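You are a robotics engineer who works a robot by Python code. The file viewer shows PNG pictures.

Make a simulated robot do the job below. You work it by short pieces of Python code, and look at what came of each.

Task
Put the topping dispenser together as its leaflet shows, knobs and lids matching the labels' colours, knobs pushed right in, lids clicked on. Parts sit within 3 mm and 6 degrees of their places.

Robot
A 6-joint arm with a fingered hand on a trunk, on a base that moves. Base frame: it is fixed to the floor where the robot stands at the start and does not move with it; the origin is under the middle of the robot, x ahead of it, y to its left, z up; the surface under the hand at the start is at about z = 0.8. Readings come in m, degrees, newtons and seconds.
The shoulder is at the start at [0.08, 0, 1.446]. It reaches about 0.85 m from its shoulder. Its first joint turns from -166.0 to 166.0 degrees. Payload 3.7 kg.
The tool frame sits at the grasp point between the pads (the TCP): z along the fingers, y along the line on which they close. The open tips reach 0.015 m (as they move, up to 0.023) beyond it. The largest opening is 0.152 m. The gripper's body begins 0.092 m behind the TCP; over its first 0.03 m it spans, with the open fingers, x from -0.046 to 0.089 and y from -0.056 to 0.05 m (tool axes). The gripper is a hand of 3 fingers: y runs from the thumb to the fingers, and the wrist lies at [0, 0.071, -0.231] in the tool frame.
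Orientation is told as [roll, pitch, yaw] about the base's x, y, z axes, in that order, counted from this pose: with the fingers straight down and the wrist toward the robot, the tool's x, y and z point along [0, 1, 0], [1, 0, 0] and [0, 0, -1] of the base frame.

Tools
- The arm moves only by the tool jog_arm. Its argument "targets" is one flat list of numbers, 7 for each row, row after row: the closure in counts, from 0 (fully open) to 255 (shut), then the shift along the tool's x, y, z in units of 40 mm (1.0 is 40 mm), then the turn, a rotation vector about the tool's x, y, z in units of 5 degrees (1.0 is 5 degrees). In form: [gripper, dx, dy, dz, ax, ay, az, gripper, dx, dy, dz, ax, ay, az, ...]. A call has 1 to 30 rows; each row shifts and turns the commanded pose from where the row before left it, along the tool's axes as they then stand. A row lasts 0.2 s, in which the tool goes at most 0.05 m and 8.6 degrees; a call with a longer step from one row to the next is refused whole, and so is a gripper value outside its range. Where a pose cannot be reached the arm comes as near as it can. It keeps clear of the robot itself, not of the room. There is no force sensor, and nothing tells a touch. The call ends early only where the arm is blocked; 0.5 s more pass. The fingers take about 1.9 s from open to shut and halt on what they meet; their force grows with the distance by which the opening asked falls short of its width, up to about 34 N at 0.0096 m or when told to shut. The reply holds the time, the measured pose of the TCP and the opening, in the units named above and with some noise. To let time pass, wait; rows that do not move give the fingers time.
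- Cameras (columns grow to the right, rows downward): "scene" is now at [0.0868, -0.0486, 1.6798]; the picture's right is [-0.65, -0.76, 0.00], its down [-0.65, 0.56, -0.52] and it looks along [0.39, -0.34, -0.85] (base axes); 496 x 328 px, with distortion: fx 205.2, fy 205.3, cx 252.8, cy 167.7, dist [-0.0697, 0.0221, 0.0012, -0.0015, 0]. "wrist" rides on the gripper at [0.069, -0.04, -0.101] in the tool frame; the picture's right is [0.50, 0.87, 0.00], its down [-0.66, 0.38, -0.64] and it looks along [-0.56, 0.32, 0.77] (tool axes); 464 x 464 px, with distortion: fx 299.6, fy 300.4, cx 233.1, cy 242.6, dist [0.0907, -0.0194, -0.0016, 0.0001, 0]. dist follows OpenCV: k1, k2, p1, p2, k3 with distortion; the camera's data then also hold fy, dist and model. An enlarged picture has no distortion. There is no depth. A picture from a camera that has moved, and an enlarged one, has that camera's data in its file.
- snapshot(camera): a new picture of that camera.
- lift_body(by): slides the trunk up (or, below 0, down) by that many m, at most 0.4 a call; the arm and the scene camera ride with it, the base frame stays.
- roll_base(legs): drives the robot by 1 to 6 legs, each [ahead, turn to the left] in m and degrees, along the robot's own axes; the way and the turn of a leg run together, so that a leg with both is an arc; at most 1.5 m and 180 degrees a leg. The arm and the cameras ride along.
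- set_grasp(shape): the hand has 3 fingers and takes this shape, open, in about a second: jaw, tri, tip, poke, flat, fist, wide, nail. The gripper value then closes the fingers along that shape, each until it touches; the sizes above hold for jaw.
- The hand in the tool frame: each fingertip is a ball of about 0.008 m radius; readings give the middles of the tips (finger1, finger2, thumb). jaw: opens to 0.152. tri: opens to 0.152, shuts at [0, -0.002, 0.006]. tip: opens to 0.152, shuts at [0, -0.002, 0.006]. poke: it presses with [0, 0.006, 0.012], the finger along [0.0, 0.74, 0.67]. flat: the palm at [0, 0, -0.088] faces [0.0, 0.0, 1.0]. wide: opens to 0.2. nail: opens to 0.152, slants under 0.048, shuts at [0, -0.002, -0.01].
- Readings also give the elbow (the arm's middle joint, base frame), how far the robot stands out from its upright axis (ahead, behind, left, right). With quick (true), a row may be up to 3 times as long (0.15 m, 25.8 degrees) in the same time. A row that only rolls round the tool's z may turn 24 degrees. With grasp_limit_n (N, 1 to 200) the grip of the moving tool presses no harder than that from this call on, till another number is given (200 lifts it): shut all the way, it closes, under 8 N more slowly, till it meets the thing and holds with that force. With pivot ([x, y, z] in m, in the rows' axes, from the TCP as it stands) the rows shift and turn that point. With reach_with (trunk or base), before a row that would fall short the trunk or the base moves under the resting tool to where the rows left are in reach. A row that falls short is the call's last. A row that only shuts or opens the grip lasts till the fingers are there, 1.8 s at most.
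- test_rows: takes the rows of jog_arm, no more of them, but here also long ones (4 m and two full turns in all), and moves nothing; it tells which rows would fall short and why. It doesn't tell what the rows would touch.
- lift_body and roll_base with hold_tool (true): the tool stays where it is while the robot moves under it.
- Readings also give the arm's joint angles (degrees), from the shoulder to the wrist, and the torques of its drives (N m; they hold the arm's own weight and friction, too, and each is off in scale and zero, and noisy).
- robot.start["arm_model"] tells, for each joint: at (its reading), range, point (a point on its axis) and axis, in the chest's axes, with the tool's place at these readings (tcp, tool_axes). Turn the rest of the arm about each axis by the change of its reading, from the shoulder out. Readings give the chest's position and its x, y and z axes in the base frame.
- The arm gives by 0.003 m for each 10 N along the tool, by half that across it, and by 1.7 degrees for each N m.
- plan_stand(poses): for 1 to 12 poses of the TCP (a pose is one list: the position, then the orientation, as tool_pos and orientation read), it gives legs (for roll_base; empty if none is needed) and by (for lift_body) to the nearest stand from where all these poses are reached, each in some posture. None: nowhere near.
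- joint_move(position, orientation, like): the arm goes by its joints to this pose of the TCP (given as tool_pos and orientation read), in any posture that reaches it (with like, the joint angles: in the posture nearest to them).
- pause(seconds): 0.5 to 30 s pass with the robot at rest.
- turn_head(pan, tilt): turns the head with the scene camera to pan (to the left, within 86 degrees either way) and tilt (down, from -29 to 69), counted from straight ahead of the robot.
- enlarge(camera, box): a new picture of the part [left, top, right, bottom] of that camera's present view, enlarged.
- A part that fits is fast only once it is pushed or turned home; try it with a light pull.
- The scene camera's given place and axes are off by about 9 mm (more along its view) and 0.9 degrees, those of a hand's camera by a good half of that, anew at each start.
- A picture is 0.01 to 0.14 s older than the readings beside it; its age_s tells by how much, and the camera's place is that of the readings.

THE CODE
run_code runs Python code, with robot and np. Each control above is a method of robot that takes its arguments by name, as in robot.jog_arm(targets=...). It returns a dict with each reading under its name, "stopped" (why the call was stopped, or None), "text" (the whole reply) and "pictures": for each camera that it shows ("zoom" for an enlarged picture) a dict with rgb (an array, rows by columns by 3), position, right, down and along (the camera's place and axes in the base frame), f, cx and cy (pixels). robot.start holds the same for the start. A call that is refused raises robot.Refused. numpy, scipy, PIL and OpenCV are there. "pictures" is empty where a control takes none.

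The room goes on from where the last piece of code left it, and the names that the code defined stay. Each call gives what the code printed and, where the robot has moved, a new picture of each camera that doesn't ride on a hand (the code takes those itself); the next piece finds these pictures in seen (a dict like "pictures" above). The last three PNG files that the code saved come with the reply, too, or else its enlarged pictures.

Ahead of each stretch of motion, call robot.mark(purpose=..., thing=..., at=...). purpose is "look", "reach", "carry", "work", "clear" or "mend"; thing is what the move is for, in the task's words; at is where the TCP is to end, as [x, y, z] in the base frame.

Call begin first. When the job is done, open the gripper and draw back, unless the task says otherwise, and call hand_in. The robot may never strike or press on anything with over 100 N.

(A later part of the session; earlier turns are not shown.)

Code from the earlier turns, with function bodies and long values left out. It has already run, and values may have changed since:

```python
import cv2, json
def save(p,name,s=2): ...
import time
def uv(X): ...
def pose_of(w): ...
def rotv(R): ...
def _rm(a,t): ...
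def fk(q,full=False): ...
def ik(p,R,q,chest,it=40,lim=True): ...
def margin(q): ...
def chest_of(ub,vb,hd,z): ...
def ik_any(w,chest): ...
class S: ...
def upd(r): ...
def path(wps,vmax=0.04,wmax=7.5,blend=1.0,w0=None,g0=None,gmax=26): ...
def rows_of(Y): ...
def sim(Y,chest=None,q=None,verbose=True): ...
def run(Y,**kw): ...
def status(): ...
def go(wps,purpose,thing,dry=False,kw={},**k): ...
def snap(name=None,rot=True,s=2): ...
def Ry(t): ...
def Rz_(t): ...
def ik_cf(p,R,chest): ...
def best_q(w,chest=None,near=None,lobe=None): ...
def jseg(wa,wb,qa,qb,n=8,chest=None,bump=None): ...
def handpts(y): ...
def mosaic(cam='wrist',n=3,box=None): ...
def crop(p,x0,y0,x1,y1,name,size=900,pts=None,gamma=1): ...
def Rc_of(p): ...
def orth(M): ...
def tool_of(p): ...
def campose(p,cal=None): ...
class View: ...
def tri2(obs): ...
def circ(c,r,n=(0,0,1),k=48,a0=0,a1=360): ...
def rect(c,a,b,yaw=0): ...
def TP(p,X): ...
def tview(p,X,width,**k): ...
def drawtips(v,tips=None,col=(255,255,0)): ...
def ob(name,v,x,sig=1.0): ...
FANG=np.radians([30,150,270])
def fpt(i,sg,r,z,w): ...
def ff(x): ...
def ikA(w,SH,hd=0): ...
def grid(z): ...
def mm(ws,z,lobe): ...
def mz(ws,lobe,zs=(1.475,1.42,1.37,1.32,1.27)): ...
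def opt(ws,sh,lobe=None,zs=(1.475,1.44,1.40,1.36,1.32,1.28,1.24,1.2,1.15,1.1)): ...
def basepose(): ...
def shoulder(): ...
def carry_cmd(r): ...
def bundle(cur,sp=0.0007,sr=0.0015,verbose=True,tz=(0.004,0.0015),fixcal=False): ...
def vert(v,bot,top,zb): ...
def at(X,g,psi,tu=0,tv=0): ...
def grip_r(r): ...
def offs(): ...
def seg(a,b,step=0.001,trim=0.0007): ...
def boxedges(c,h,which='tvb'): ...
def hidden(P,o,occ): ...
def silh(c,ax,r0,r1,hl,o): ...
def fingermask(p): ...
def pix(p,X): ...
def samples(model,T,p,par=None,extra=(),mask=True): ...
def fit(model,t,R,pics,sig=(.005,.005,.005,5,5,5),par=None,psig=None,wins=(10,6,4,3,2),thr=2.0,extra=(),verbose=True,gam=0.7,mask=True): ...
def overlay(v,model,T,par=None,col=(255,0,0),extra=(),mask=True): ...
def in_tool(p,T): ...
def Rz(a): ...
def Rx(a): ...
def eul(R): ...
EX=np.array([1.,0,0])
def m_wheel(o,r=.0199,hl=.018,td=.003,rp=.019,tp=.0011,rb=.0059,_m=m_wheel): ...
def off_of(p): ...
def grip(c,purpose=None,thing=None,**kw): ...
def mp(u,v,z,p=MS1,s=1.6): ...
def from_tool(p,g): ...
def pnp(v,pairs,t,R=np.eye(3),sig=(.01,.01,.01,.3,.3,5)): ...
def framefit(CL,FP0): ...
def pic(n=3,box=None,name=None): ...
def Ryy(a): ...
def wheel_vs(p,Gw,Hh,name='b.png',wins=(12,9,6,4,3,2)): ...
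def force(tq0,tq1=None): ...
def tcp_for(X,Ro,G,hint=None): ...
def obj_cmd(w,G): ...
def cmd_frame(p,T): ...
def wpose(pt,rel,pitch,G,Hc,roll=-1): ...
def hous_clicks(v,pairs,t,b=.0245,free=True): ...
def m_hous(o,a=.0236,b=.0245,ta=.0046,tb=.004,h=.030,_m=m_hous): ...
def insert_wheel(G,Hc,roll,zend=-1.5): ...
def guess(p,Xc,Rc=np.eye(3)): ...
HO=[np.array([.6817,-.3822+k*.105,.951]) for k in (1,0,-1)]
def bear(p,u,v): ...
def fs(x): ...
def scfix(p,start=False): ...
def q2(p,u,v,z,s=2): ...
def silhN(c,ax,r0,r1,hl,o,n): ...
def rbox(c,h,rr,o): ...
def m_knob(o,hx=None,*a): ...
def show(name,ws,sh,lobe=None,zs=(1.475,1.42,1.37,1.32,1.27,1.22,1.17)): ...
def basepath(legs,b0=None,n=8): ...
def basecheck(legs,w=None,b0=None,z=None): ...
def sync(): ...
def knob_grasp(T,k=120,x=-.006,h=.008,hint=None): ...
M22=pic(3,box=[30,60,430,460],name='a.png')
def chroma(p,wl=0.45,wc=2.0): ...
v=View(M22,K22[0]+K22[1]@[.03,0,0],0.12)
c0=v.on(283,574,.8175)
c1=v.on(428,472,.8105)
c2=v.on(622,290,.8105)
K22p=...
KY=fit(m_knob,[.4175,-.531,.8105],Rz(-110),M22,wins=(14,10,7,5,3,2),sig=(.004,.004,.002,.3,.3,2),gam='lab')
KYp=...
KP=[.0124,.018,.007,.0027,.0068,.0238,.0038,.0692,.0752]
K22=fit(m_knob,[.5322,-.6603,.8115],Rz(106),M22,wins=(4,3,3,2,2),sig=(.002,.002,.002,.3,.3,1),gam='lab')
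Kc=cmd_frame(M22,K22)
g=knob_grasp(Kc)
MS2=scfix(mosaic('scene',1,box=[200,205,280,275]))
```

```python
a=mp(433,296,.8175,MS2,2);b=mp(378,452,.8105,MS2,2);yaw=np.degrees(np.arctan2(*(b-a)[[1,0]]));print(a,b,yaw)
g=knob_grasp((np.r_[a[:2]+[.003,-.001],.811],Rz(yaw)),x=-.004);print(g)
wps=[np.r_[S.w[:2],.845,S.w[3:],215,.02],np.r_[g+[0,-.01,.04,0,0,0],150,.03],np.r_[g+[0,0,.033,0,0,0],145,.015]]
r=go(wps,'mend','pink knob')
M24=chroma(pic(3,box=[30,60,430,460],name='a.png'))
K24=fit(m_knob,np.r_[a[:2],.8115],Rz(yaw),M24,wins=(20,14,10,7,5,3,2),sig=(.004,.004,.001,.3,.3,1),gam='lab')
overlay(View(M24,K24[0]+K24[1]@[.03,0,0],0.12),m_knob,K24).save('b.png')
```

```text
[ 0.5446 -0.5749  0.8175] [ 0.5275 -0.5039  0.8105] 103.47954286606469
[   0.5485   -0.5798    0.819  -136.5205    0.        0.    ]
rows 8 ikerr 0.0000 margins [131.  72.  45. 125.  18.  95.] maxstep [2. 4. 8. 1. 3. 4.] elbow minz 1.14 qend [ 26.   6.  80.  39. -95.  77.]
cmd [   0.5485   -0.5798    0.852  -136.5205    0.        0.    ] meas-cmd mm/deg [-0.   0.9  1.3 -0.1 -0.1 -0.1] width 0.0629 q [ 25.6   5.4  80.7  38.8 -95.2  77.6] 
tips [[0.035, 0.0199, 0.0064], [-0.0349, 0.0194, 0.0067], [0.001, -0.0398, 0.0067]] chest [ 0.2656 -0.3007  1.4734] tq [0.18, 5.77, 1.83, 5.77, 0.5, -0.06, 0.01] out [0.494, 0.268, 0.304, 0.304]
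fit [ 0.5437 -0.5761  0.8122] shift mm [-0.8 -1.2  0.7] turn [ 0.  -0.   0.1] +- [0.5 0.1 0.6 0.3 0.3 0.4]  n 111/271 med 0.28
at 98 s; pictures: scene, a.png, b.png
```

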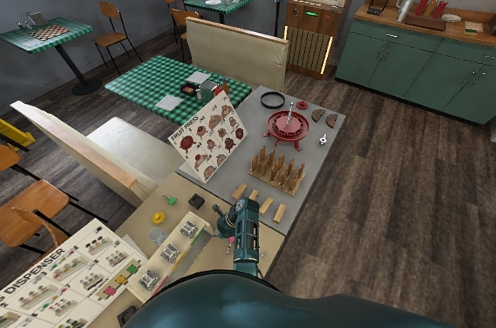

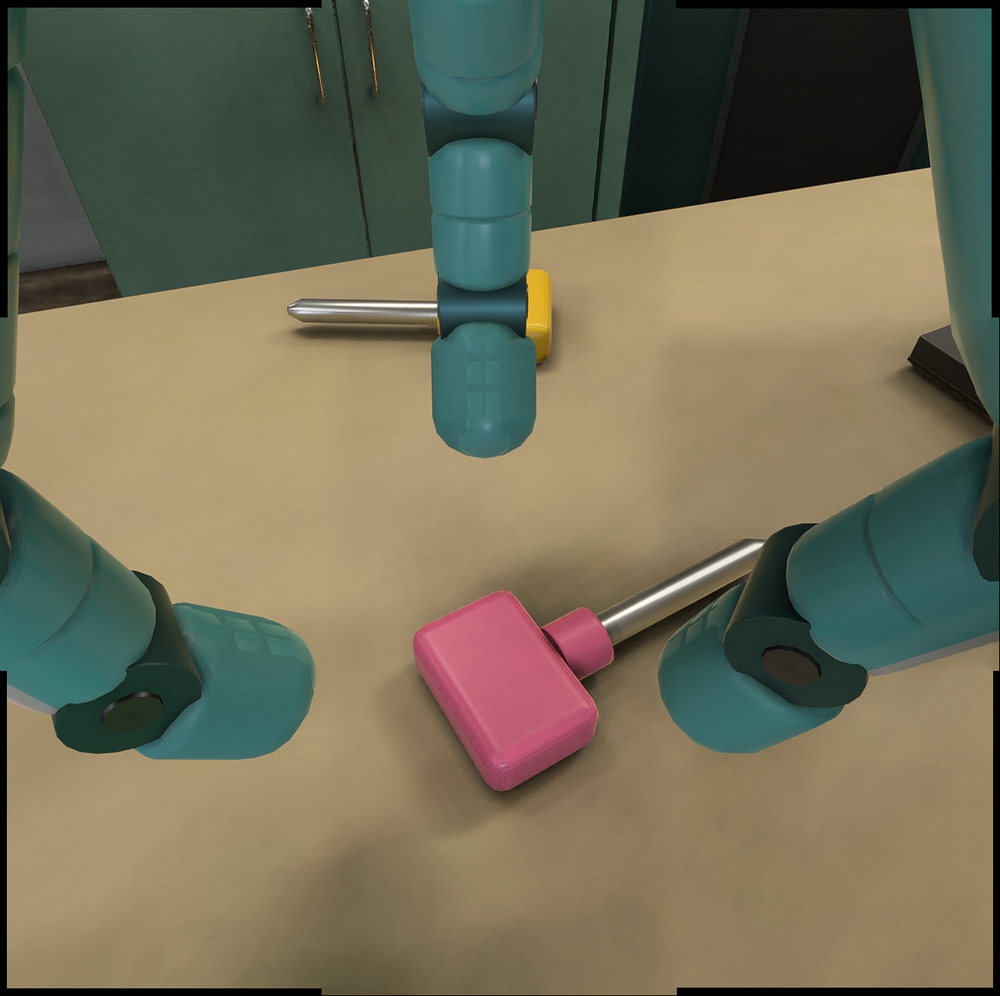

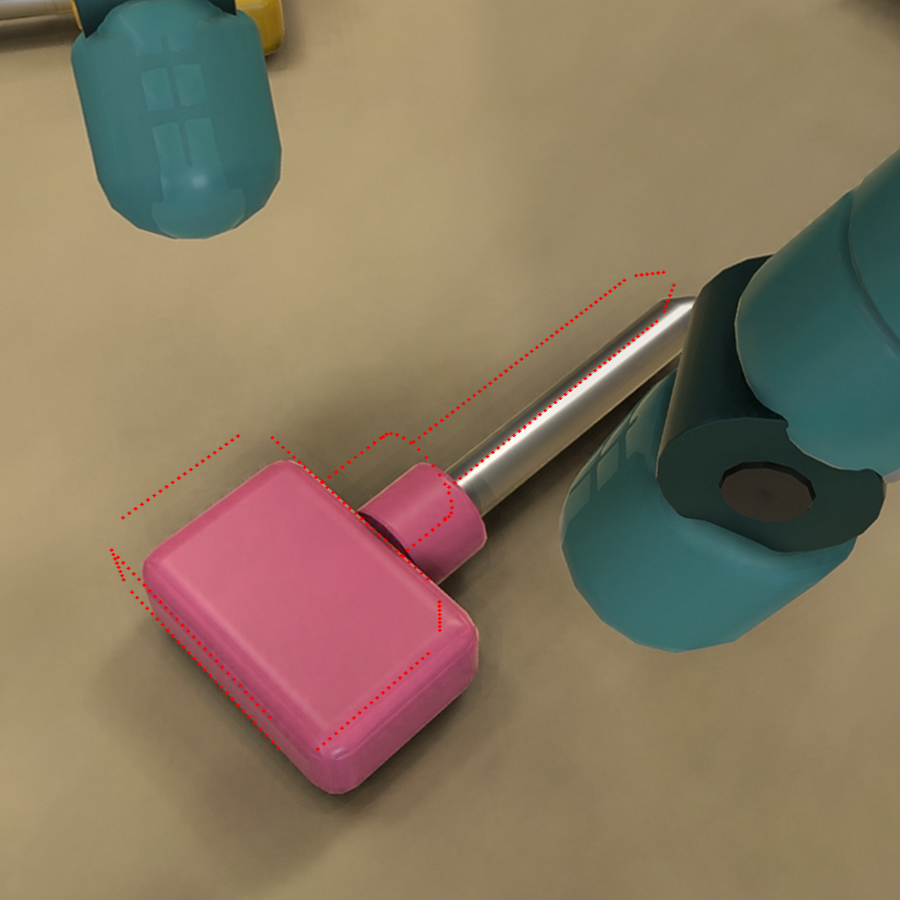

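```python
LIB8=r'''
def prep(p,gam):
    if p.get('gam')!=gam:
        if gam=='lab': chroma(p)
        else: p['sm']=cv2.GaussianBlur(255*(p['rgb'].astype(np.float32)/255)**gam,(0,0),0.8);p['gam']=gam
def search(model,t,R,p,rng=(.008,.008,0),yaws=(0,),step=.0005,gam='lab',extra=(),cap=6,par=None,mask=True,pitches=(0,)):
    prep(p,gam);im=cv2.GaussianBlur(p['sm'],(0,0),1.3);gx=cv2.Sobel(im,-1,1,0)/8;gy=cv2.Sobel(im,-1,0,1)/8
    if mask: m=fingermask(p);gx[m]=0;gy[m]=0
    H,W_=gx.shape[:2];ax=[np.arange(-r,r+1e-9,step) if r>0 else np.zeros(1) for r in rng];D=np.stack(np.meshgrid(*ax,indexing='ij'),-1).reshape(-1,3);best=(-1,)
    for yw in yaws:
      for pt in pitches:
        Rk=Rz(yw)@R@Ryy(pt);P,x,tg,vis=samples(model,(np.array(t),Rk),p,par,extra,False);i=np.where(vis)[0][::2];X=np.array(t)+P[i]@Rk.T;n=tg[i][:,::-1]*[1,-1]
        y=pix(p,(X[None]+D[:,None]).reshape(-1,3)).round().astype(int);a=np.clip(y[:,1],0,H-1);b=np.clip(y[:,0],0,W_-1);nn=np.tile(n,(len(D),1))
        g=np.linalg.norm(gx[a,b]*nn[:,:1]+gy[a,b]*nn[:,1:],axis=1);sc=np.sqrt(np.minimum(g,cap)).reshape(len(D),-1).mean(1);k=sc.argmax()
        if sc[k]>best[0]: best=(sc[k],np.array(t)+D[k],Rk)
    return best[1],best[2]
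'''
exec(LIB8)
t=time.time();K24=search(m_knob,np.r_[a[:2],.8125],Rz(yaw),M24,(.009,.009,0),np.arange(-3,3.1,.75));print(time.time()-t)
K24=fit(m_knob,*K24,M24,wins=(4,3,3,2,2),sig=(.002,.002,.002,.3,.3,1),gam='lab');print(eul(K24[1]))
overlay(View(M24,K24[0]+K24[1]@[.03,0,0],0.12),m_knob,K24).save('b.png')
KY2=search(m_knob,KY[0],KY[1],M24,(.004,.004,0),(-1,0,1));KY2=fit(m_knob,*KY2,M24,wins=(4,3,2),sig=(.002,.002,.002,.3,.3,1),gam='lab')
```

```text
0.42278575897216797
fit [ 0.5503 -0.5746  0.8128] shift mm [0.3 0.2 0.3] turn [-0.   0.   0.2] +- [0.2 0.1 0.4 0.3 0.3 0.2]  n 243/270 med 0.37
[  0.0125   0.036  103.7245]
fit [ 0.4211 -0.5308  0.8116] shift mm [-0.6  0.6  0. ] turn [ 0.1 -0.   0.8] +- [1.1 0.4 0.7 0.3 0.3 0.4]  n 141/145 med 0.16
at 98 s; pictures: b.png
```

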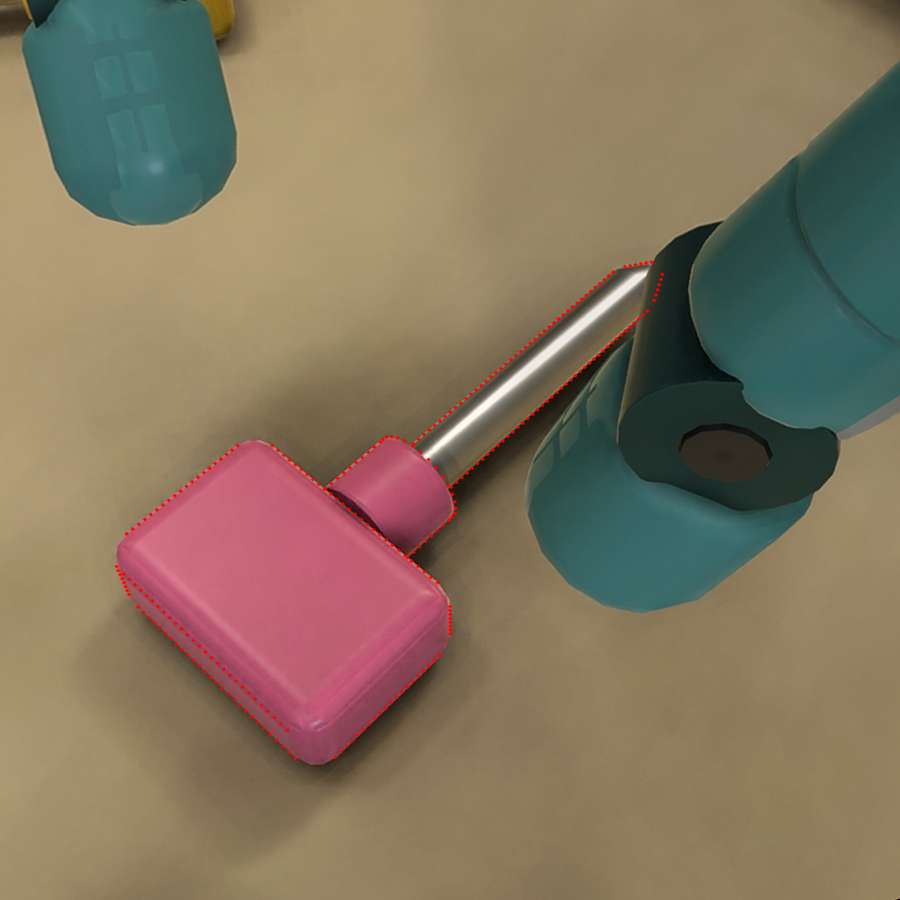

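```python
Kc=cmd_frame(M24,K24);g=knob_grasp(Kc,x=-.003,h=.0072);print(Kc[0],g)
r=go([np.r_[g+[0,0,.015,0,0,0],148,0.018],np.r_[g,152,0.012]],'reach','pink knob',blend=0.5)
r=grip(194,grasp_limit_n=10)
M25=chroma(pic(3,box=[90,60,410,380],name='a.png'))
def knob_in(p,T0,rng=(.004,.004,.002),yaws=(-3,-1.5,0,1.5,3),pitches=(0,),name='c.png',extra=(),sig=(.002,.002,.002,2,2,2)):
    K=search(m_knob,*T0,p,rng,yaws,step=.0007,pitches=pitches,extra=extra)
    K=fit(m_knob,*K,p,wins=(5,4,3,2,2),sig=sig,gam='lab',extra=extra);print('rpy',eul(K[1]),'in hand',in_tool(p,K)[0])
    if name: drawtips(overlay(View(p,K[0]+K[1]@[.025,0,0],0.12),m_knob,K,extra=extra)).save(name)
    return K
K25=knob_in(M25,guess(M25,*Kc))
```

```text
[ 0.5497 -0.5767  0.8112] [   0.5505   -0.5796    0.8184 -136.2257    0.        0.    ]
rows 4 ikerr 0.0000 margins [138.  72.  68. 125.  21.  96.] maxstep [0. 1. 4. 0. 3. 2.] elbow minz 1.14 qend [ 26.   8.  70.  39. -89.  72.]
cmd [   0.5505   -0.5796    0.8184 -136.2257    0.        0.    ] meas-cmd mm/deg [-0.3  1.3  0.2  0.1 -0.2 -0.1] width 0.0617 q [ 25.3   7.7  69.9  38.6 -88.7  72.1] 
tips [[0.035, 0.0199, 0.0064], [-0.0341, 0.0201, 0.006], [-0.0001, -0.0387, 0.006]] chest [ 0.2654 -0.3005  1.4734] tq [0.17, 6.13, 1.65, 5.85, 0.39, 0.0, -0.07] out [0.495, 0.268, 0.304, 0.304]
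cmd [   0.5505   -0.5796    0.8184 -136.2257    0.        0.    ] meas-cmd mm/deg [-0.2  1.1  0.2  0.1 -0.2 -0.1] width 0.0408 q [ 25.3   7.7  69.9  38.6 -88.7  72.1] 
tips [[0.0155, 0.0088, 0.0021], [-0.0249, 0.0145, 0.0054], [0.0003, -0.0277, 0.0063]] chest [ 0.2656 -0.3006  1.4734] tq [0.6, 6.3, 2.0, 5.62, 0.36, -0.03, 0.02] out [0.495, 0.268, 0.304, 0.304]
fit [ 0.5493 -0.5773  0.812 ] shift mm [ 0.2  0.2 -0.3] turn [-0.2  0.9  0.5] +- [0.2 0.1 0.3 0.3 0.7 0.2]  n 192/213 med 0.33
rpy [  0.838    0.0164 104.4051] in hand [-0.0021 -0.0015  0.006 ]
at 100 s; pictures: scene, a.png, c.png
```

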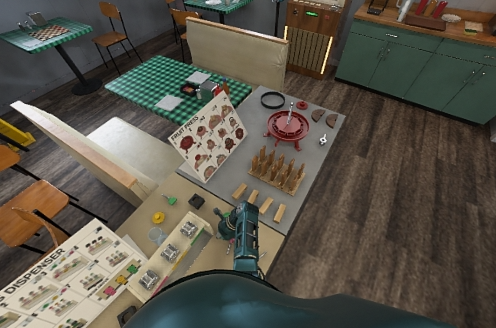

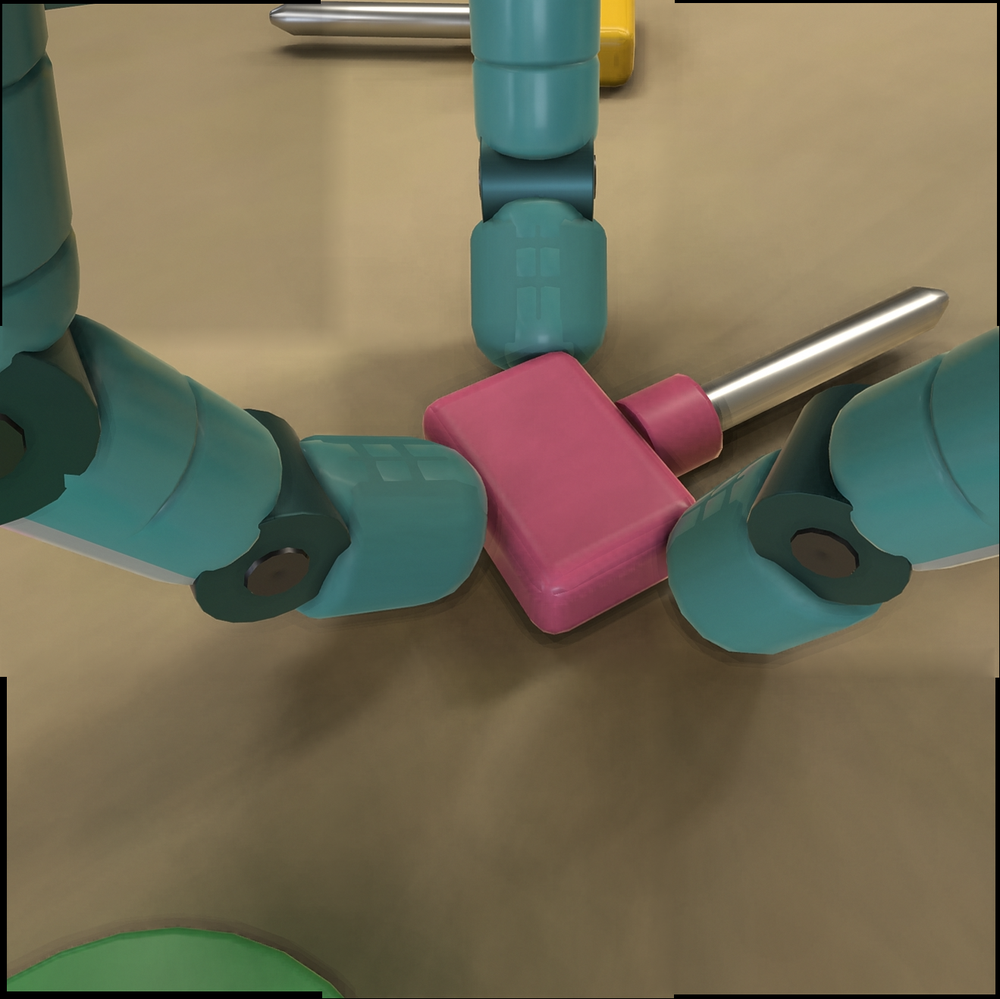

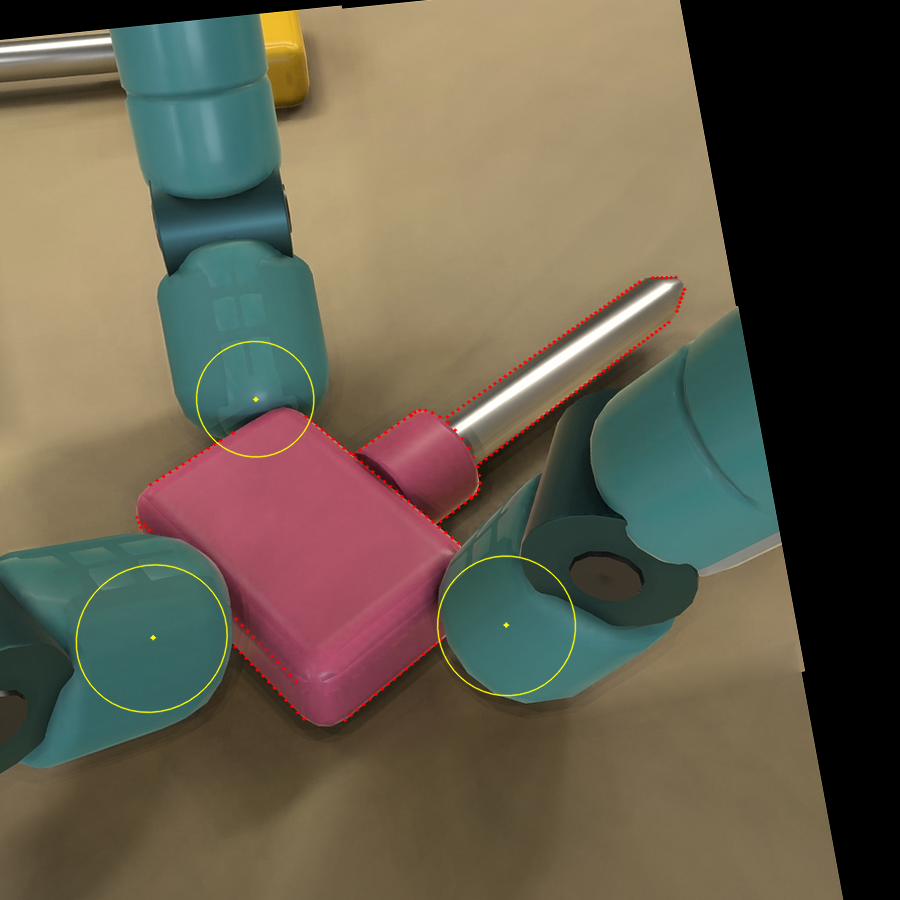

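```python
GK=in_tool(M25,K25)
def sdbox(P,c,h):
    q=np.abs(P-c)-h;return np.linalg.norm(np.maximum(q,0),axis=1)+np.minimum(q.max(1),0)
def sdcyl(P,c,r,z0,z1):
    q=np.c_[np.hypot(P[:,0]-c[0],P[:,1]-c[1])-r,np.abs(P[:,2]-(z0+z1)/2)-(z1-z0)/2];return np.linalg.norm(np.maximum(q,0),axis=1)+np.minimum(q.max(1),0)
def fbox(u0,u1,v0,v1,z0,z1): return lambda P:sdbox(P,np.array([u0+u1,v0+v1,z0+z1])/2,np.array([u1-u0,v1-v0,z1-z0])/2)
def fcyl(c,r,z1,z0=.8): return lambda P:sdcyl(P,c,r,z0,z1)
def leaflet(P):
    a=np.array([.851,.107,.804]);b=np.array([.819,-.317,.804]);c=np.array([.97,.085,1.09]);e1=(b-a)/np.linalg.norm(b-a);e2=c-a-e1*((c-a)@e1);h=np.linalg.norm(e2);e2/=h;R=np.stack([e1,e2,np.cross(e1,e2)],1)
    return sdbox((P-a)@R,np.array([.2125,h/2,0]),np.array([.2125,h/2,.004]))
OB=dict(table=fbox(.353,1.03,-1.6,1.2,.76,.805),top=fbox(.650,.742,-.55,-.214,.897,.922),wallL=fbox(.633,.742,-.225,-.214,.8,.922),wallR=fbox(.633,.742,-.55,-.539,.8,.922),back=fbox(.734,.742,-.55,-.214,.8,.922),leaflet=leaflet,
 tubeR=fcyl((.803,-.404),.029,.915),tubeL=fcyl((.774,.173),.029,.915),tubeM=fcyl((.697,.069),.029,.915),cupB=fcyl((.94,.171),.028,.848),cupM=fcyl((.672,.154),.028,.848),cupF=fcyl((.455,.2),.028,.848),
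 soda=fbox(.76,1.03,.255,.6,.8,.87),tower=fbox(.70,1.03,.27,.6,.8,1.15))
for i in range(3): OB['h%d'%i]=fbox(.658,.706,HO[i][1]-.025,HO[i][1]+.025,.92,.962)
def body(y,q=None,chest=None):
    """spheres (centre, radius, name) for the hand, its camera and the arm"""
    p,R=pose_of(y);r=max(0.0843-0.0762*y[6]/255,getattr(S,'rmin',0));out=[]
    rk=0.058+0.35*(r-.008);
    for a in FANG:
        e=np.array([np.cos(a),np.sin(a),0]);rj=r+0.022-0.22*(r-.008)
        for rr,z,rad in [(r,.006,.009),((r+rj)/2,-.004,.011),(rj,-.014,.011),((rj+rk)/2,-.029,.011),(rk,-.044,.013),((rk+.04)/2,-.07,.013)]: out.append((e*rr+[0,0,z],rad,'finger'))
    out+=[(np.array([0,0,-.115]),.05,'palm'),(np.array([.072,-.042,-.112]),.024,'cam'),(np.array([0,.022,-.172]),.045,'wrist'),(np.array([0,.071,-.231]),.05,'wrist')]
    C=[uv(p+R@c) for c,_,_ in out];rad=[o[1] for o in out];nm=[o[2] for o in out]
    if q is not None:
        ch=chest or S.chest;pts=uv(ch[0]+fk(q,True)[2]@ch[1].T)
        for s in np.linspace(0,1,7)[:-1]: C.append(pts[2]+(pts[4]-pts[2])*s);rad.append(.06 if s<.2 else .05);nm.append('forearm')
        for s in (.5,.75): C.append(pts[1]+(pts[2]-pts[1])*s);rad.append(.06);nm.append('upper')
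    return np.array(C),np.array(rad),nm
def clear(Y,held=None,skip=(),n=5,Q=None,chest=None):
    if Q is None: Q,_=sim(Y,chest=chest,verbose=False)
    res={}
    for k,(y,q) in enumerate(zip(Y,Q)):
        C,rad,nm=body(y,q,chest)
        if held is not None:
            t,R=obj_cmd(y,held[0]);C=np.vstack([C,t+np.array([h[:3] for h in held[1]])@R.T]);rad=np.r_[rad,[h[3] for h in held[1]]];nm=nm+['held']*len(held[1])
        for o,f in OB.items():
            if o in skip: continue
            d=f(C)-rad
            for g in set(nm):
                m=d[[x==g for x in nm]].min()
                if m<res.get((o,g),(9,))[0]: res[o,g]=(m,k)
    print('clear:',['%s/%s %.0f@%d'%(o,g,v[0]*1e3,v[1]) for (o,g),v in sorted(res.items(),key=lambda x:x[1][0])[:n]])
HK=[(0,.011,0,.007),(0,-.011,0,.007),(.03,0,0,.004),(.05,0,0,.004),(.072,0,0,.004)]
OFFc=np.array([.002,-.001,-.001])
def hole(i): return HO[i]+[-.0236,0,-.009]
pre=tcp_for(hole(0)+[-.012-.0752,0,0],np.eye(3),GK,120);print(pre)
up=np.r_[S.w+[-.01,.01,.06,0,0,0],194]
pre2=np.r_[pre+[-.03,0,0,-5,0,0],194]
qa=best_q(up[:6],lobe=1);qb=best_q(pre2[:6],lobe=-1);print(qa,qb)
wps=[np.r_[S.w+[0,0,.025,0,0,0],194,.02],up]+jseg(up,pre2,qa,qb,10,bump=[0,-3,0,-10,0,-10,0])+[np.r_[pre,194,.012]]
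Y=go(wps,'carry','x',dry=True,wmax=8);clear(Y[3:],(GK,HK),n=8);print(Y[::3,:6].round(2))
```

```text
[  0.5683  -0.2768   0.948  119.4891  -0.1582  -0.7635]
[  26.1621    2.9645    0.       89.1173   39.4095 -100.4392   80.6735] [ -71.2471  -11.9599    0.      119.4765  -43.061  -111.8692  -92.4393]
rows 39 ikerr 0.0142 margins [ 94.  54.  28. 121.   0.  73.] maxstep [3. 2. 8. 3. 5. 6.] elbow minz 1.13 qend [ -67.   -9.  117.  -43. -106.  -99.]
clear: ['h2/cam 6@4', 'h0/held 11@36', 'table/finger 13@13', 'table/held 15@13', 'wallR/finger 17@6', 'top/held 17@36', 'top/cam 23@6', 'top/finger 25@9']
[[   0.55   -0.58    0.82 -136.23    0.      0.  ]
 [   0.54   -0.57    0.86 -135.02   -0.01   -0.28]
 [   0.55   -0.54    0.86 -114.89   -0.17   -4.92]
 [   0.55   -0.51    0.85  -91.51    1.81   -8.1 ]
 [   0.55   -0.47    0.84  -68.05    4.99   -8.56]
 [   0.55   -0.44    0.84  -44.64    8.05   -6.6 ]
 [   0.55   -0.41    0.84  -21.31   10.01   -2.93]
 [   0.55   -0.38    0.84    1.99   10.32    1.43]
 [   0.55   -0.35    0.86   25.34    8.88    5.3 ]
 [   0.54   -0.32    0.87   48.77    6.11    7.55]
 [   0.54   -0.3     0.89   72.24    2.9     7.27]
 [   0.54   -0.29    0.92   95.57    0.52    3.97]
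 [   0.55   -0.28    0.95  115.19   -0.13   -0.64]
 [   0.57   -0.28    0.95  119.49   -0.16   -0.76]]
at 100 s; pictures: none, as the robot has not moved
```

```python
wps=[np.r_[S.w+[0,0,.025,0,0,0],194,.02],[0.53,-0.555,0.885,-122,2,-4,194],[0.51,-0.48,0.905,-60,19,-14,194],[0.51,-0.41,0.915,0,29,-2,194],[0.52,-0.33,0.935,60,19,8,194],[0.54,-0.285,0.948,108,2,1,194],np.r_[pre,194,.012]]
Y=go(wps,'carry','x',dry=True,wmax=8.2);clear(Y[3:],(GK,HK),n=8)
Q,E=sim(Y);print(Q[:,5].round());rows=rows_of(Y);print(np.linalg.norm(rows[:,4:],axis=1).max()*5)
```

```text
rows 37 ikerr 0.0109 margins [ 96.  39.  20. 121.   0.  73.] maxstep [6. 3. 8. 4. 6. 7.] elbow minz 1.13 qend [ -67.   -9.  117.  -43. -106.  -99.]
clear: ['h0/held 11@34', 'top/held 17@34', 'wallR/cam 37@0', 'table/finger 40@0', 'wallR/finger 41@0', 'table/held 42@0', 'top/cam 42@0', 'h2/cam 45@1']
rows 37 ikerr 0.0109 margins [ 96.  39.  20. 121.   0.  73.] maxstep [6. 3. 8. 4. 6. 7.] elbow minz 1.13 qend [ -67.   -9.  117.  -43. -106.  -99.]
[ -89.  -90.  -93.  -99. -106. -110. -112. -114. -115. -115. -115. -115. -115. -115. -115. -115. -114. -113. -111. -108. -107. -108. -109. -110. -111. -111.
 -111. -111. -112. -114. -115. -115. -114. -113. -111. -109. -107. -106.]
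8.152804694248573
at 100 s; pictures: none, as the robot has not moved
```

```python
def lean(w,m=7,sh=None):
    sh=shoulder() if sh is None else sh;w=np.array(w,float);d=w[:2]-sh[:2];d/=np.linalg.norm(d)
    for k in range(60):
        q,_=ikA(w,sh[None])
        if q[0,5]>-115+m: break
        w[4:6]+=d
    return w
mid=[[0.525,-0.555,0.88,-122,0,0,194],[0.515,-0.52,0.89,-90,0,0,194],[0.51,-0.48,0.895,-60,0,0,194],[0.51,-0.445,0.90,-30,0,0,194],[0.51,-0.41,0.905,0,0,0,194],[0.51,-0.37,0.91,30,0,0,194],[0.52,-0.33,0.92,60,0,0,194],[0.53,-0.30,0.935,90,0,0,194],[0.54,-0.283,0.947,112,0,0,194]]
wps=[np.r_[S.w+[0,0,.025,0,0,0],194,.02]]+[lean(w,6) for w in mid]+[np.r_[pre,194,.012]]
print(np.array([w[:6] for w in wps]).round(2))
Y=go(wps,'carry','x',dry=True,wmax=8.2);clear(Y[3:],(GK,HK),n=8)
rows=rows_of(Y);ts=[robot.test_rows(targets=[float(x) for x in rows[:30].ravel()])['text']]
# rest: one long row to the join, then the last rows
k=np.linspace(0,len(Y)-1,25).round().astype(int);ts.append(robot.test_rows(targets=[float(x) for x in rows_of(Y[k]).ravel()])['text']);print(*ts,sep='\n')
```

```text
[[   0.55   -0.58    0.84 -136.23    0.      0.  ]
 [   0.52   -0.56    0.88 -122.      1.35   -1.47]
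 [   0.52   -0.52    0.89  -90.     15.19  -14.5 ]
 [   0.51   -0.48    0.9   -60.     20.73  -15.69]
 [   0.51   -0.44    0.9   -30.     23.55  -13.2 ]
 [   0.51   -0.41    0.9     0.     25.37   -9.23]
 [   0.51   -0.37    0.91   30.     25.75   -3.58]
 [   0.52   -0.33    0.92   60.     24.92    2.02]
 [   0.53   -0.3     0.94   90.     16.57    3.79]
 [   0.54   -0.28    0.95  112.      4.79    1.43]
 [   0.57   -0.28    0.95  119.49   -0.16   -0.76]]
rows 38 ikerr 0.0000 margins [ 93.  38.  24. 121.   4.  73.] maxstep [6. 3. 7. 4. 7. 9.] elbow minz 1.13 qend [ -67.   -9.  117.  -43. -106.  -99.]
clear: ['h0/held 11@35', 'top/held 17@35', 'wallR/cam 36@0', 'table/finger 38@0', 'table/held 40@0', 'top/cam 42@0', 'wallR/finger 42@0', 'wallL/finger 48@35']
would fall short: row 17, 18, 19, 20, 21, 22, 23, 24 (row 17: the arm would meet the robot's body; short by 0.01 m and 8.0 degrees; another posture of the arm reaches the last pose; with reach_with the robot looks for a place from which the rows are in reach)
fingertips at the last pose, as now bent (base frame): [[0.403, -0.437, 0.925], [0.44, -0.452, 0.935], [0.4, -0.477, 0.921]]
would fall short: row 11, 12, 13, 14, 15, 16, 17, 18, 19, 20, 21, 22, 23, 24 (row 11: the arm would meet the robot's body; short by 0.012 m and 9.0 degrees; another posture of the arm reaches the last pose; with reach_with the robot looks for a place from which the rows are in reach)
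fingertips at the last pose, as now bent (base frame): [[0.445, -0.426, 0.947], [0.483, -0.413, 0.944], [0.467, -0.459, 0.943]]
at 100 s; pictures: scene
```

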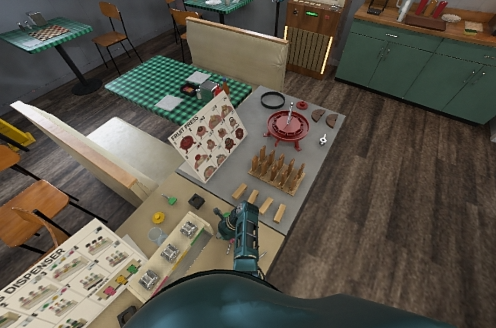

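```python
Q,E=sim(Y,verbose=False);el=np.array([fk(q,True)[2][2] for q in Q]);print(np.c_[Q[:,0],Q[:,1],el[:,0],el[:,1]][13:27].round(3))
def test(Y):
    k=np.linspace(0,len(Y)-1,min(31,len(Y))).round().astype(int);t=robot.test_rows(targets=[float(x) for x in rows_of(Y[k]).ravel()])['text'].split('\n')[0];print(t);return 'every row' in t
mid=[[0.54,-0.565,0.88,-122,0,0,194],[0.555,-0.55,0.89,-90,0,0,194],[0.57,-0.53,0.895,-60,0,0,194],[0.58,-0.50,0.90,-30,0,0,194],[0.585,-0.46,0.905,0,0,0,194],[0.58,-0.42,0.91,30,0,0,194],[0.57,-0.36,0.92,60,0,0,194],[0.555,-0.31,0.935,90,0,0,194],[0.55,-0.283,0.947,112,0,0,194]]
wps=[np.r_[S.w+[0,0,.025,0,0,0],194,.02]]+[lean(w,5) for w in mid]+[np.r_[pre,194,.012]]
Y=go(wps,'carry','x',dry=True,wmax=8.2);clear(Y[3:],(GK,HK),n=8);Q,E=sim(Y,verbose=False);print(Q[:,1].round());test(Y)
```

```text
[[  9.874 -19.88   -0.002   0.014]
 [  5.823 -20.855  -0.008   0.009]
 [  1.467 -21.819  -0.014   0.002]
 [ -3.178 -22.777  -0.02   -0.006]
 [ -7.985 -23.622  -0.024  -0.015]
 [-12.929 -24.39   -0.026  -0.024]
 [-18.111 -25.168  -0.028  -0.035]
 [-23.503 -25.871  -0.028  -0.047]
 [-29.01  -26.429  -0.025  -0.058]
 [-34.583 -26.908  -0.022  -0.07 ]
 [-40.229 -27.357  -0.016  -0.081]
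 [-45.806 -27.55   -0.008  -0.091]
 [-51.066 -27.426   0.001  -0.098]
 [-55.978 -27.221   0.01   -0.104]]
rows 37 ikerr 0.0000 margins [ 96.  49.  27. 121.   4.  73.] maxstep [5. 2. 6. 4. 7. 7.] elbow minz 1.13 qend [ -67.   -9.  117.  -43. -106.  -99.]
clear: ['h0/held 11@34', 'top/held 17@34', 'wallR/finger 19@9', 'top/finger 29@13', 'h2/finger 29@11', 'h1/finger 32@23', 'h1/held 35@28', 'h2/cam 37@3']
[  8.   8.   7.   6.   5.   3.   2.  -0.  -2.  -4.  -5.  -6.  -7.  -7.  -8.  -9.  -9. -10. -11. -11. -12. -12. -13. -13. -14. -15. -16. -16. -17. -16. -16.
 -16. -15. -14. -13. -11.  -9.  -9.]
every row is in reach
at 100 s; pictures: scene
```

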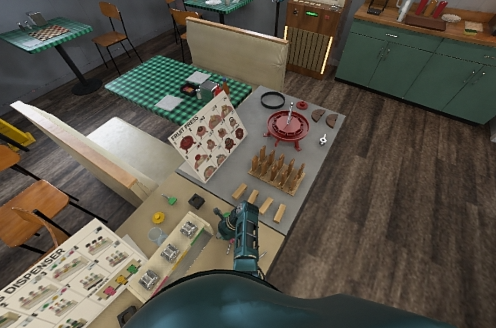

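```python
r=go(wps,'carry','pink knob',wmax=8.2);print(offs())
M26=chroma(pic(3,name='a.png'))
K26=knob_in(M26,from_tool(M26,GK),rng=(.002,.002,.002),yaws=(-2,-1,0,1,2),pitches=(-2,0,2,4))
v=View(M26,hole(0)+[.01,0,-.003],0.085,size=1100).save('b.png')
```

```text
rows 37 ikerr 0.0000 margins [ 96.  49.  27. 121.   4.  73.] maxstep [5. 2. 6. 4. 7. 7.] elbow minz 1.13 qend [ -67.   -9.  117.  -43. -106.  -99.]
cmd [  0.5683  -0.2768   0.948  119.4891  -0.1582  -0.7635] meas-cmd mm/deg [ 0.6  2.   0.3 -0.2  0.1  0.1] width 0.0399 q [ -67.4   -8.6  116.6  -42.4 -106.7  -99.1] 
tips [[0.0136, 0.0078, 0.0012], [-0.0248, 0.0132, 0.0058], [0.0003, -0.0277, 0.0063]] chest [ 0.2654 -0.3005  1.4734] tq [0.2, 2.89, 1.4, 5.98, -0.73, 0.25, -0.03] out [0.305, 0.268, 0.304, 0.304]
(array([-0.0016,  0.0005, -0.001 ]), array([ 0.0943, -0.0353, -0.215 ]))
fit [ 0.5694 -0.2766  0.9406] shift mm [0.  0.  0.1] turn [-0.  -2.6 -1.5] +- [0.2 0.3 0.4 1.  0.7 0.4]  n 180/209 med 0.25
rpy [0.0154 1.3859 0.3304] in hand [-0.0022 -0.0015  0.0064]
at 108 s; pictures: scene, a.png, c.png, b.png
```

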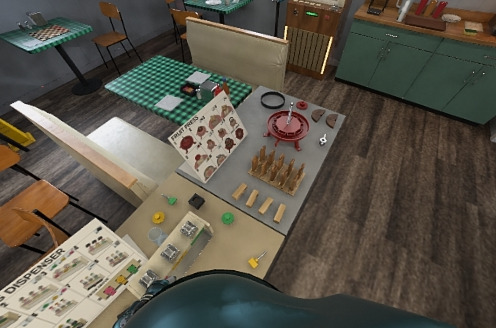

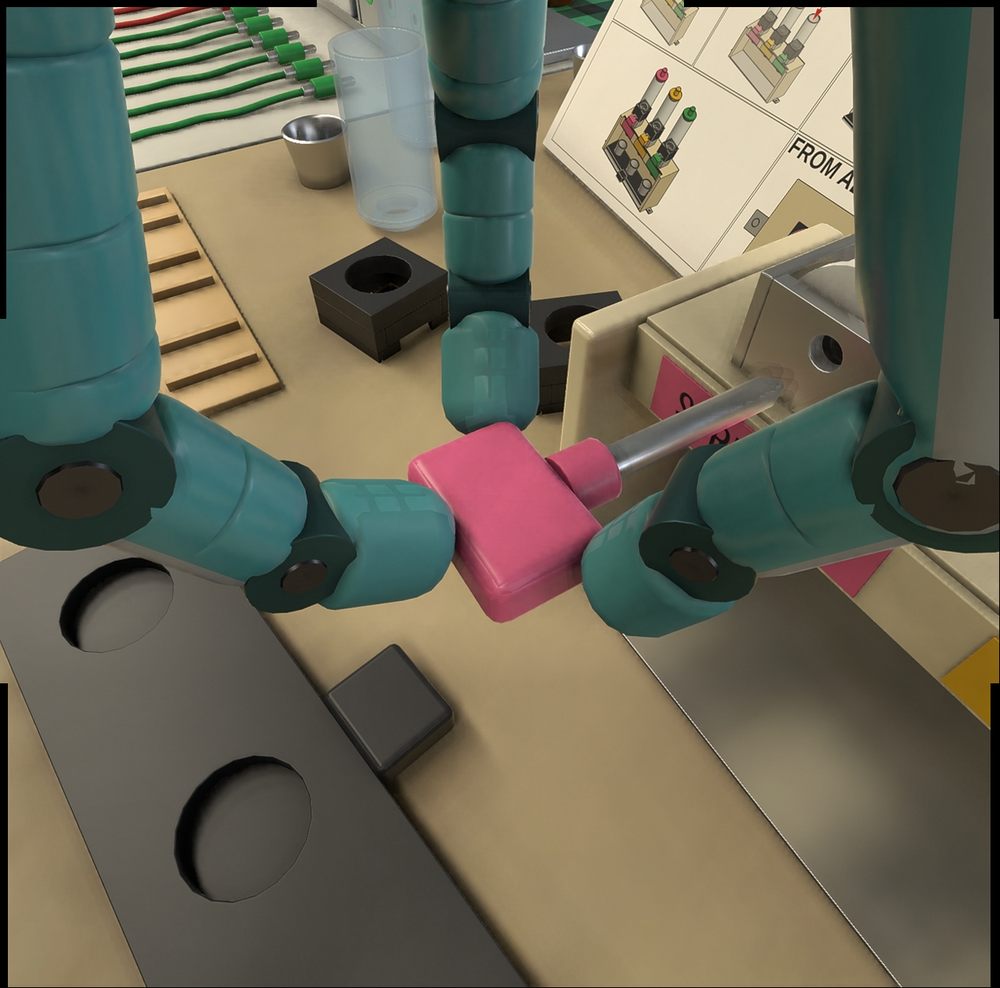

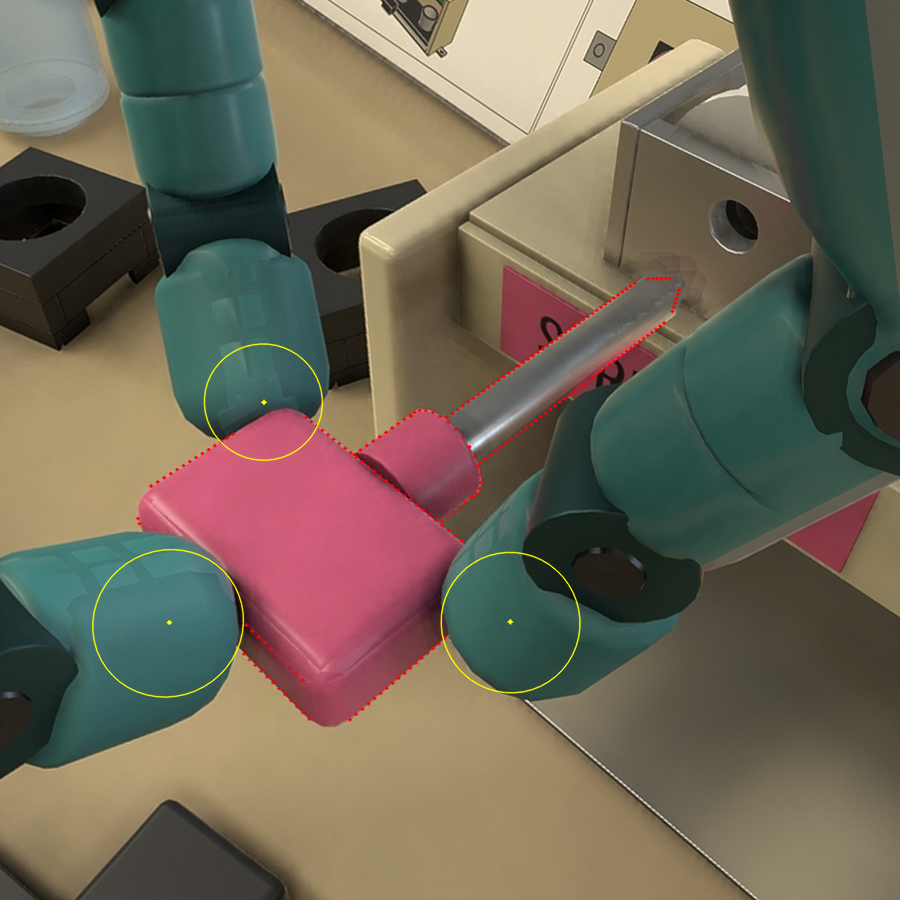

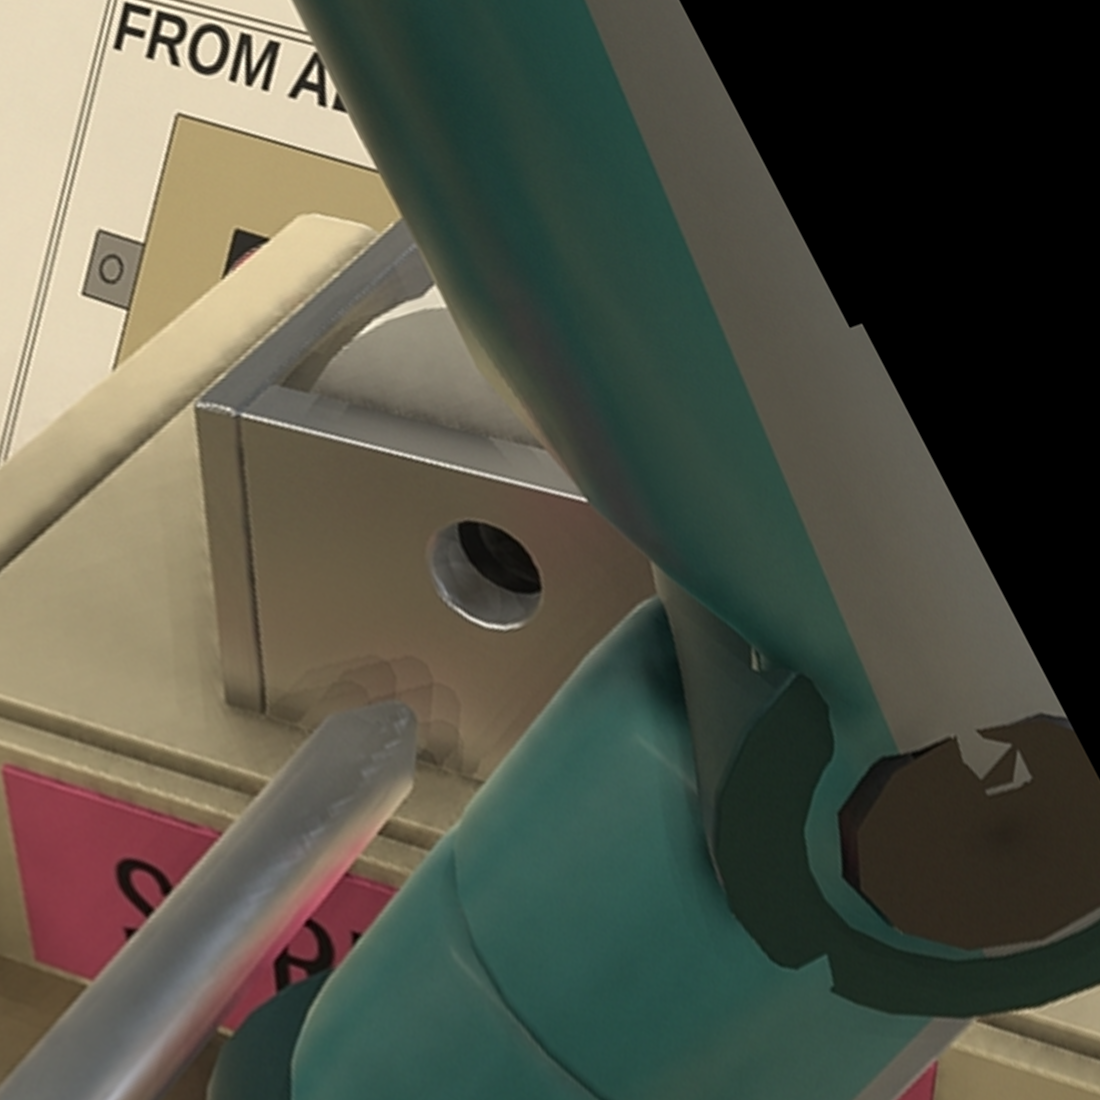

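```python
FD=[.105,.0236,.0245,.030,.1578,.060,.0296,.049,.1455,.009,.0044]
def m_frame(o,*P):
    s,a,b,h,wi,ub,uf,uw,zp,zh,rh=P if P else FD
    cs=[];occ=[];L=np.linspace
    for k in(1,0,-1):
        c=np.array([0,k*s,0])
        cs+=[L([t*a,-b*.95,z],[t*a,b*.95,z],36)+c for t in(1,-1) for z in(0,-h)]+[L([-a*.95,t*b,z],[a*.95,t*b,z],36)+c for t in(1,-1) for z in(0,-h)]
        cs+=[L([t*a,q*b,-h*.05],[t*a,q*b,-h*.95],24)+c for t in(1,-1) for q in(1,-1)]+[circ(c+[t*a,0,-zh],rh,EX,40) for t in(1,-1)]
        occ+=[('box',c+[0,0,-h/2],[a,b,h/2]),('cyl',c+[0,0,-.009],EX,.02,.018)]
    cs+=[L([u,-wi*.99,z],[u,wi*.99,z],150) for u,z in[(-uf,-h),(ub,-h),(-uw,-zp)]]+[L([-uf,t*wi,-h],[ub,t*wi,-h],50) for t in(1,-1)]
    occ+=[('box',np.array([(ub-uf)/2,0,-h-.004]),[(ub+uf)/2,wi,.004]),('box',np.array([-uf-.0012,0,-h-.014]),[.0015,wi,.012]),('box',np.array([ub-.003,0,-.09]),[.003,wi,.056])]
    occ+=[('box',np.array([(ub-uw)/2,t*(wi+.0052),-.089]),[(ub+uw)/2,.005,.058]) for t in(1,-1)]
    return cs,occ
def knob_occ(K): return [('box',K[0],[.0135,.019,.008],K[1]),('cyl',K[0]+K[1]@[.018,0,0],K[1][:,0],.008,.007),('cyl',K[0]+K[1]@[.05,0,0],K[1][:,0],.0048,.027)]
K26=fit(m_knob,*from_tool(M26,GK),M26,wins=(4,3,2,2),sig=(.001,.001,.001,.5,.7,.7),gam='lab');print(eul(K26[1]),in_tool(M26,K26)[0],GK[0])
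c0=pnp(v,[((-.0236,.1295,0),(196,404)),((-.0236,.1295,-.03),(225,705)),((-.0236,.1255,0),(238,414)),((-.0236,.1255,-.03),(263,712)),((-.0236,.105,-.009),(487,575))],HO[1],sig=(.003,.003,.0015,.2,.2,.4))
F26=fit(m_frame,*c0,M26,wins=(8,6,4,3,2),sig=(.002,.002,.0015,.2,.2,.4),extra=knob_occ(K26))
overlay(View(M26,[.64,-.29,.91],0.2,size=1200),m_frame,F26,col=(0,0,255),extra=knob_occ(K26)).save('b.png')
def tip_vs(K,F,i):
    h=F[0]+F[1]@[-.0236,.105*(1-i),-.009];tip=K[0]+K[1]@[.0752,0,0];print('tip - hole (mm)',(F[1].T@(tip-h)*1e3).round(2),'rel rpy',eul(F[1].T@K[1]).round(2));return F[1].T@(tip-h)
tip_vs(K26,F26,0)
```

```text
fit [ 0.5694 -0.2765  0.9405] shift mm [ 0.1  0.1 -0.5] turn [-0.1  0.3 -0.1] +- [0.2 0.2 0.3 0.5 0.4 0.2]  n 192/209 med 0.18
[-0.0025  0.2644 -0.3548] [-0.0023 -0.0015  0.0065] [-0.0021 -0.0015  0.006 ]
pnp [ 0.6859 -0.3794  0.9485] [ 0.1 -0.2  0.1] res [-1. -3. -0.  1.  2. -2.  3.  6. -4. -2.]
fit [ 0.6825 -0.3817  0.9509] shift mm [-3.4 -2.3  2.4] turn [0.1 0.4 0.1] +- [0.5 0.3 0.6 0.1 0.1 0.1]  n 211/314 med 0.52
tip - hole (mm) [-14.06  -0.24  -2.26] rel rpy [-0.2   0.07 -0.48]
at 108 s; pictures: b.png
```

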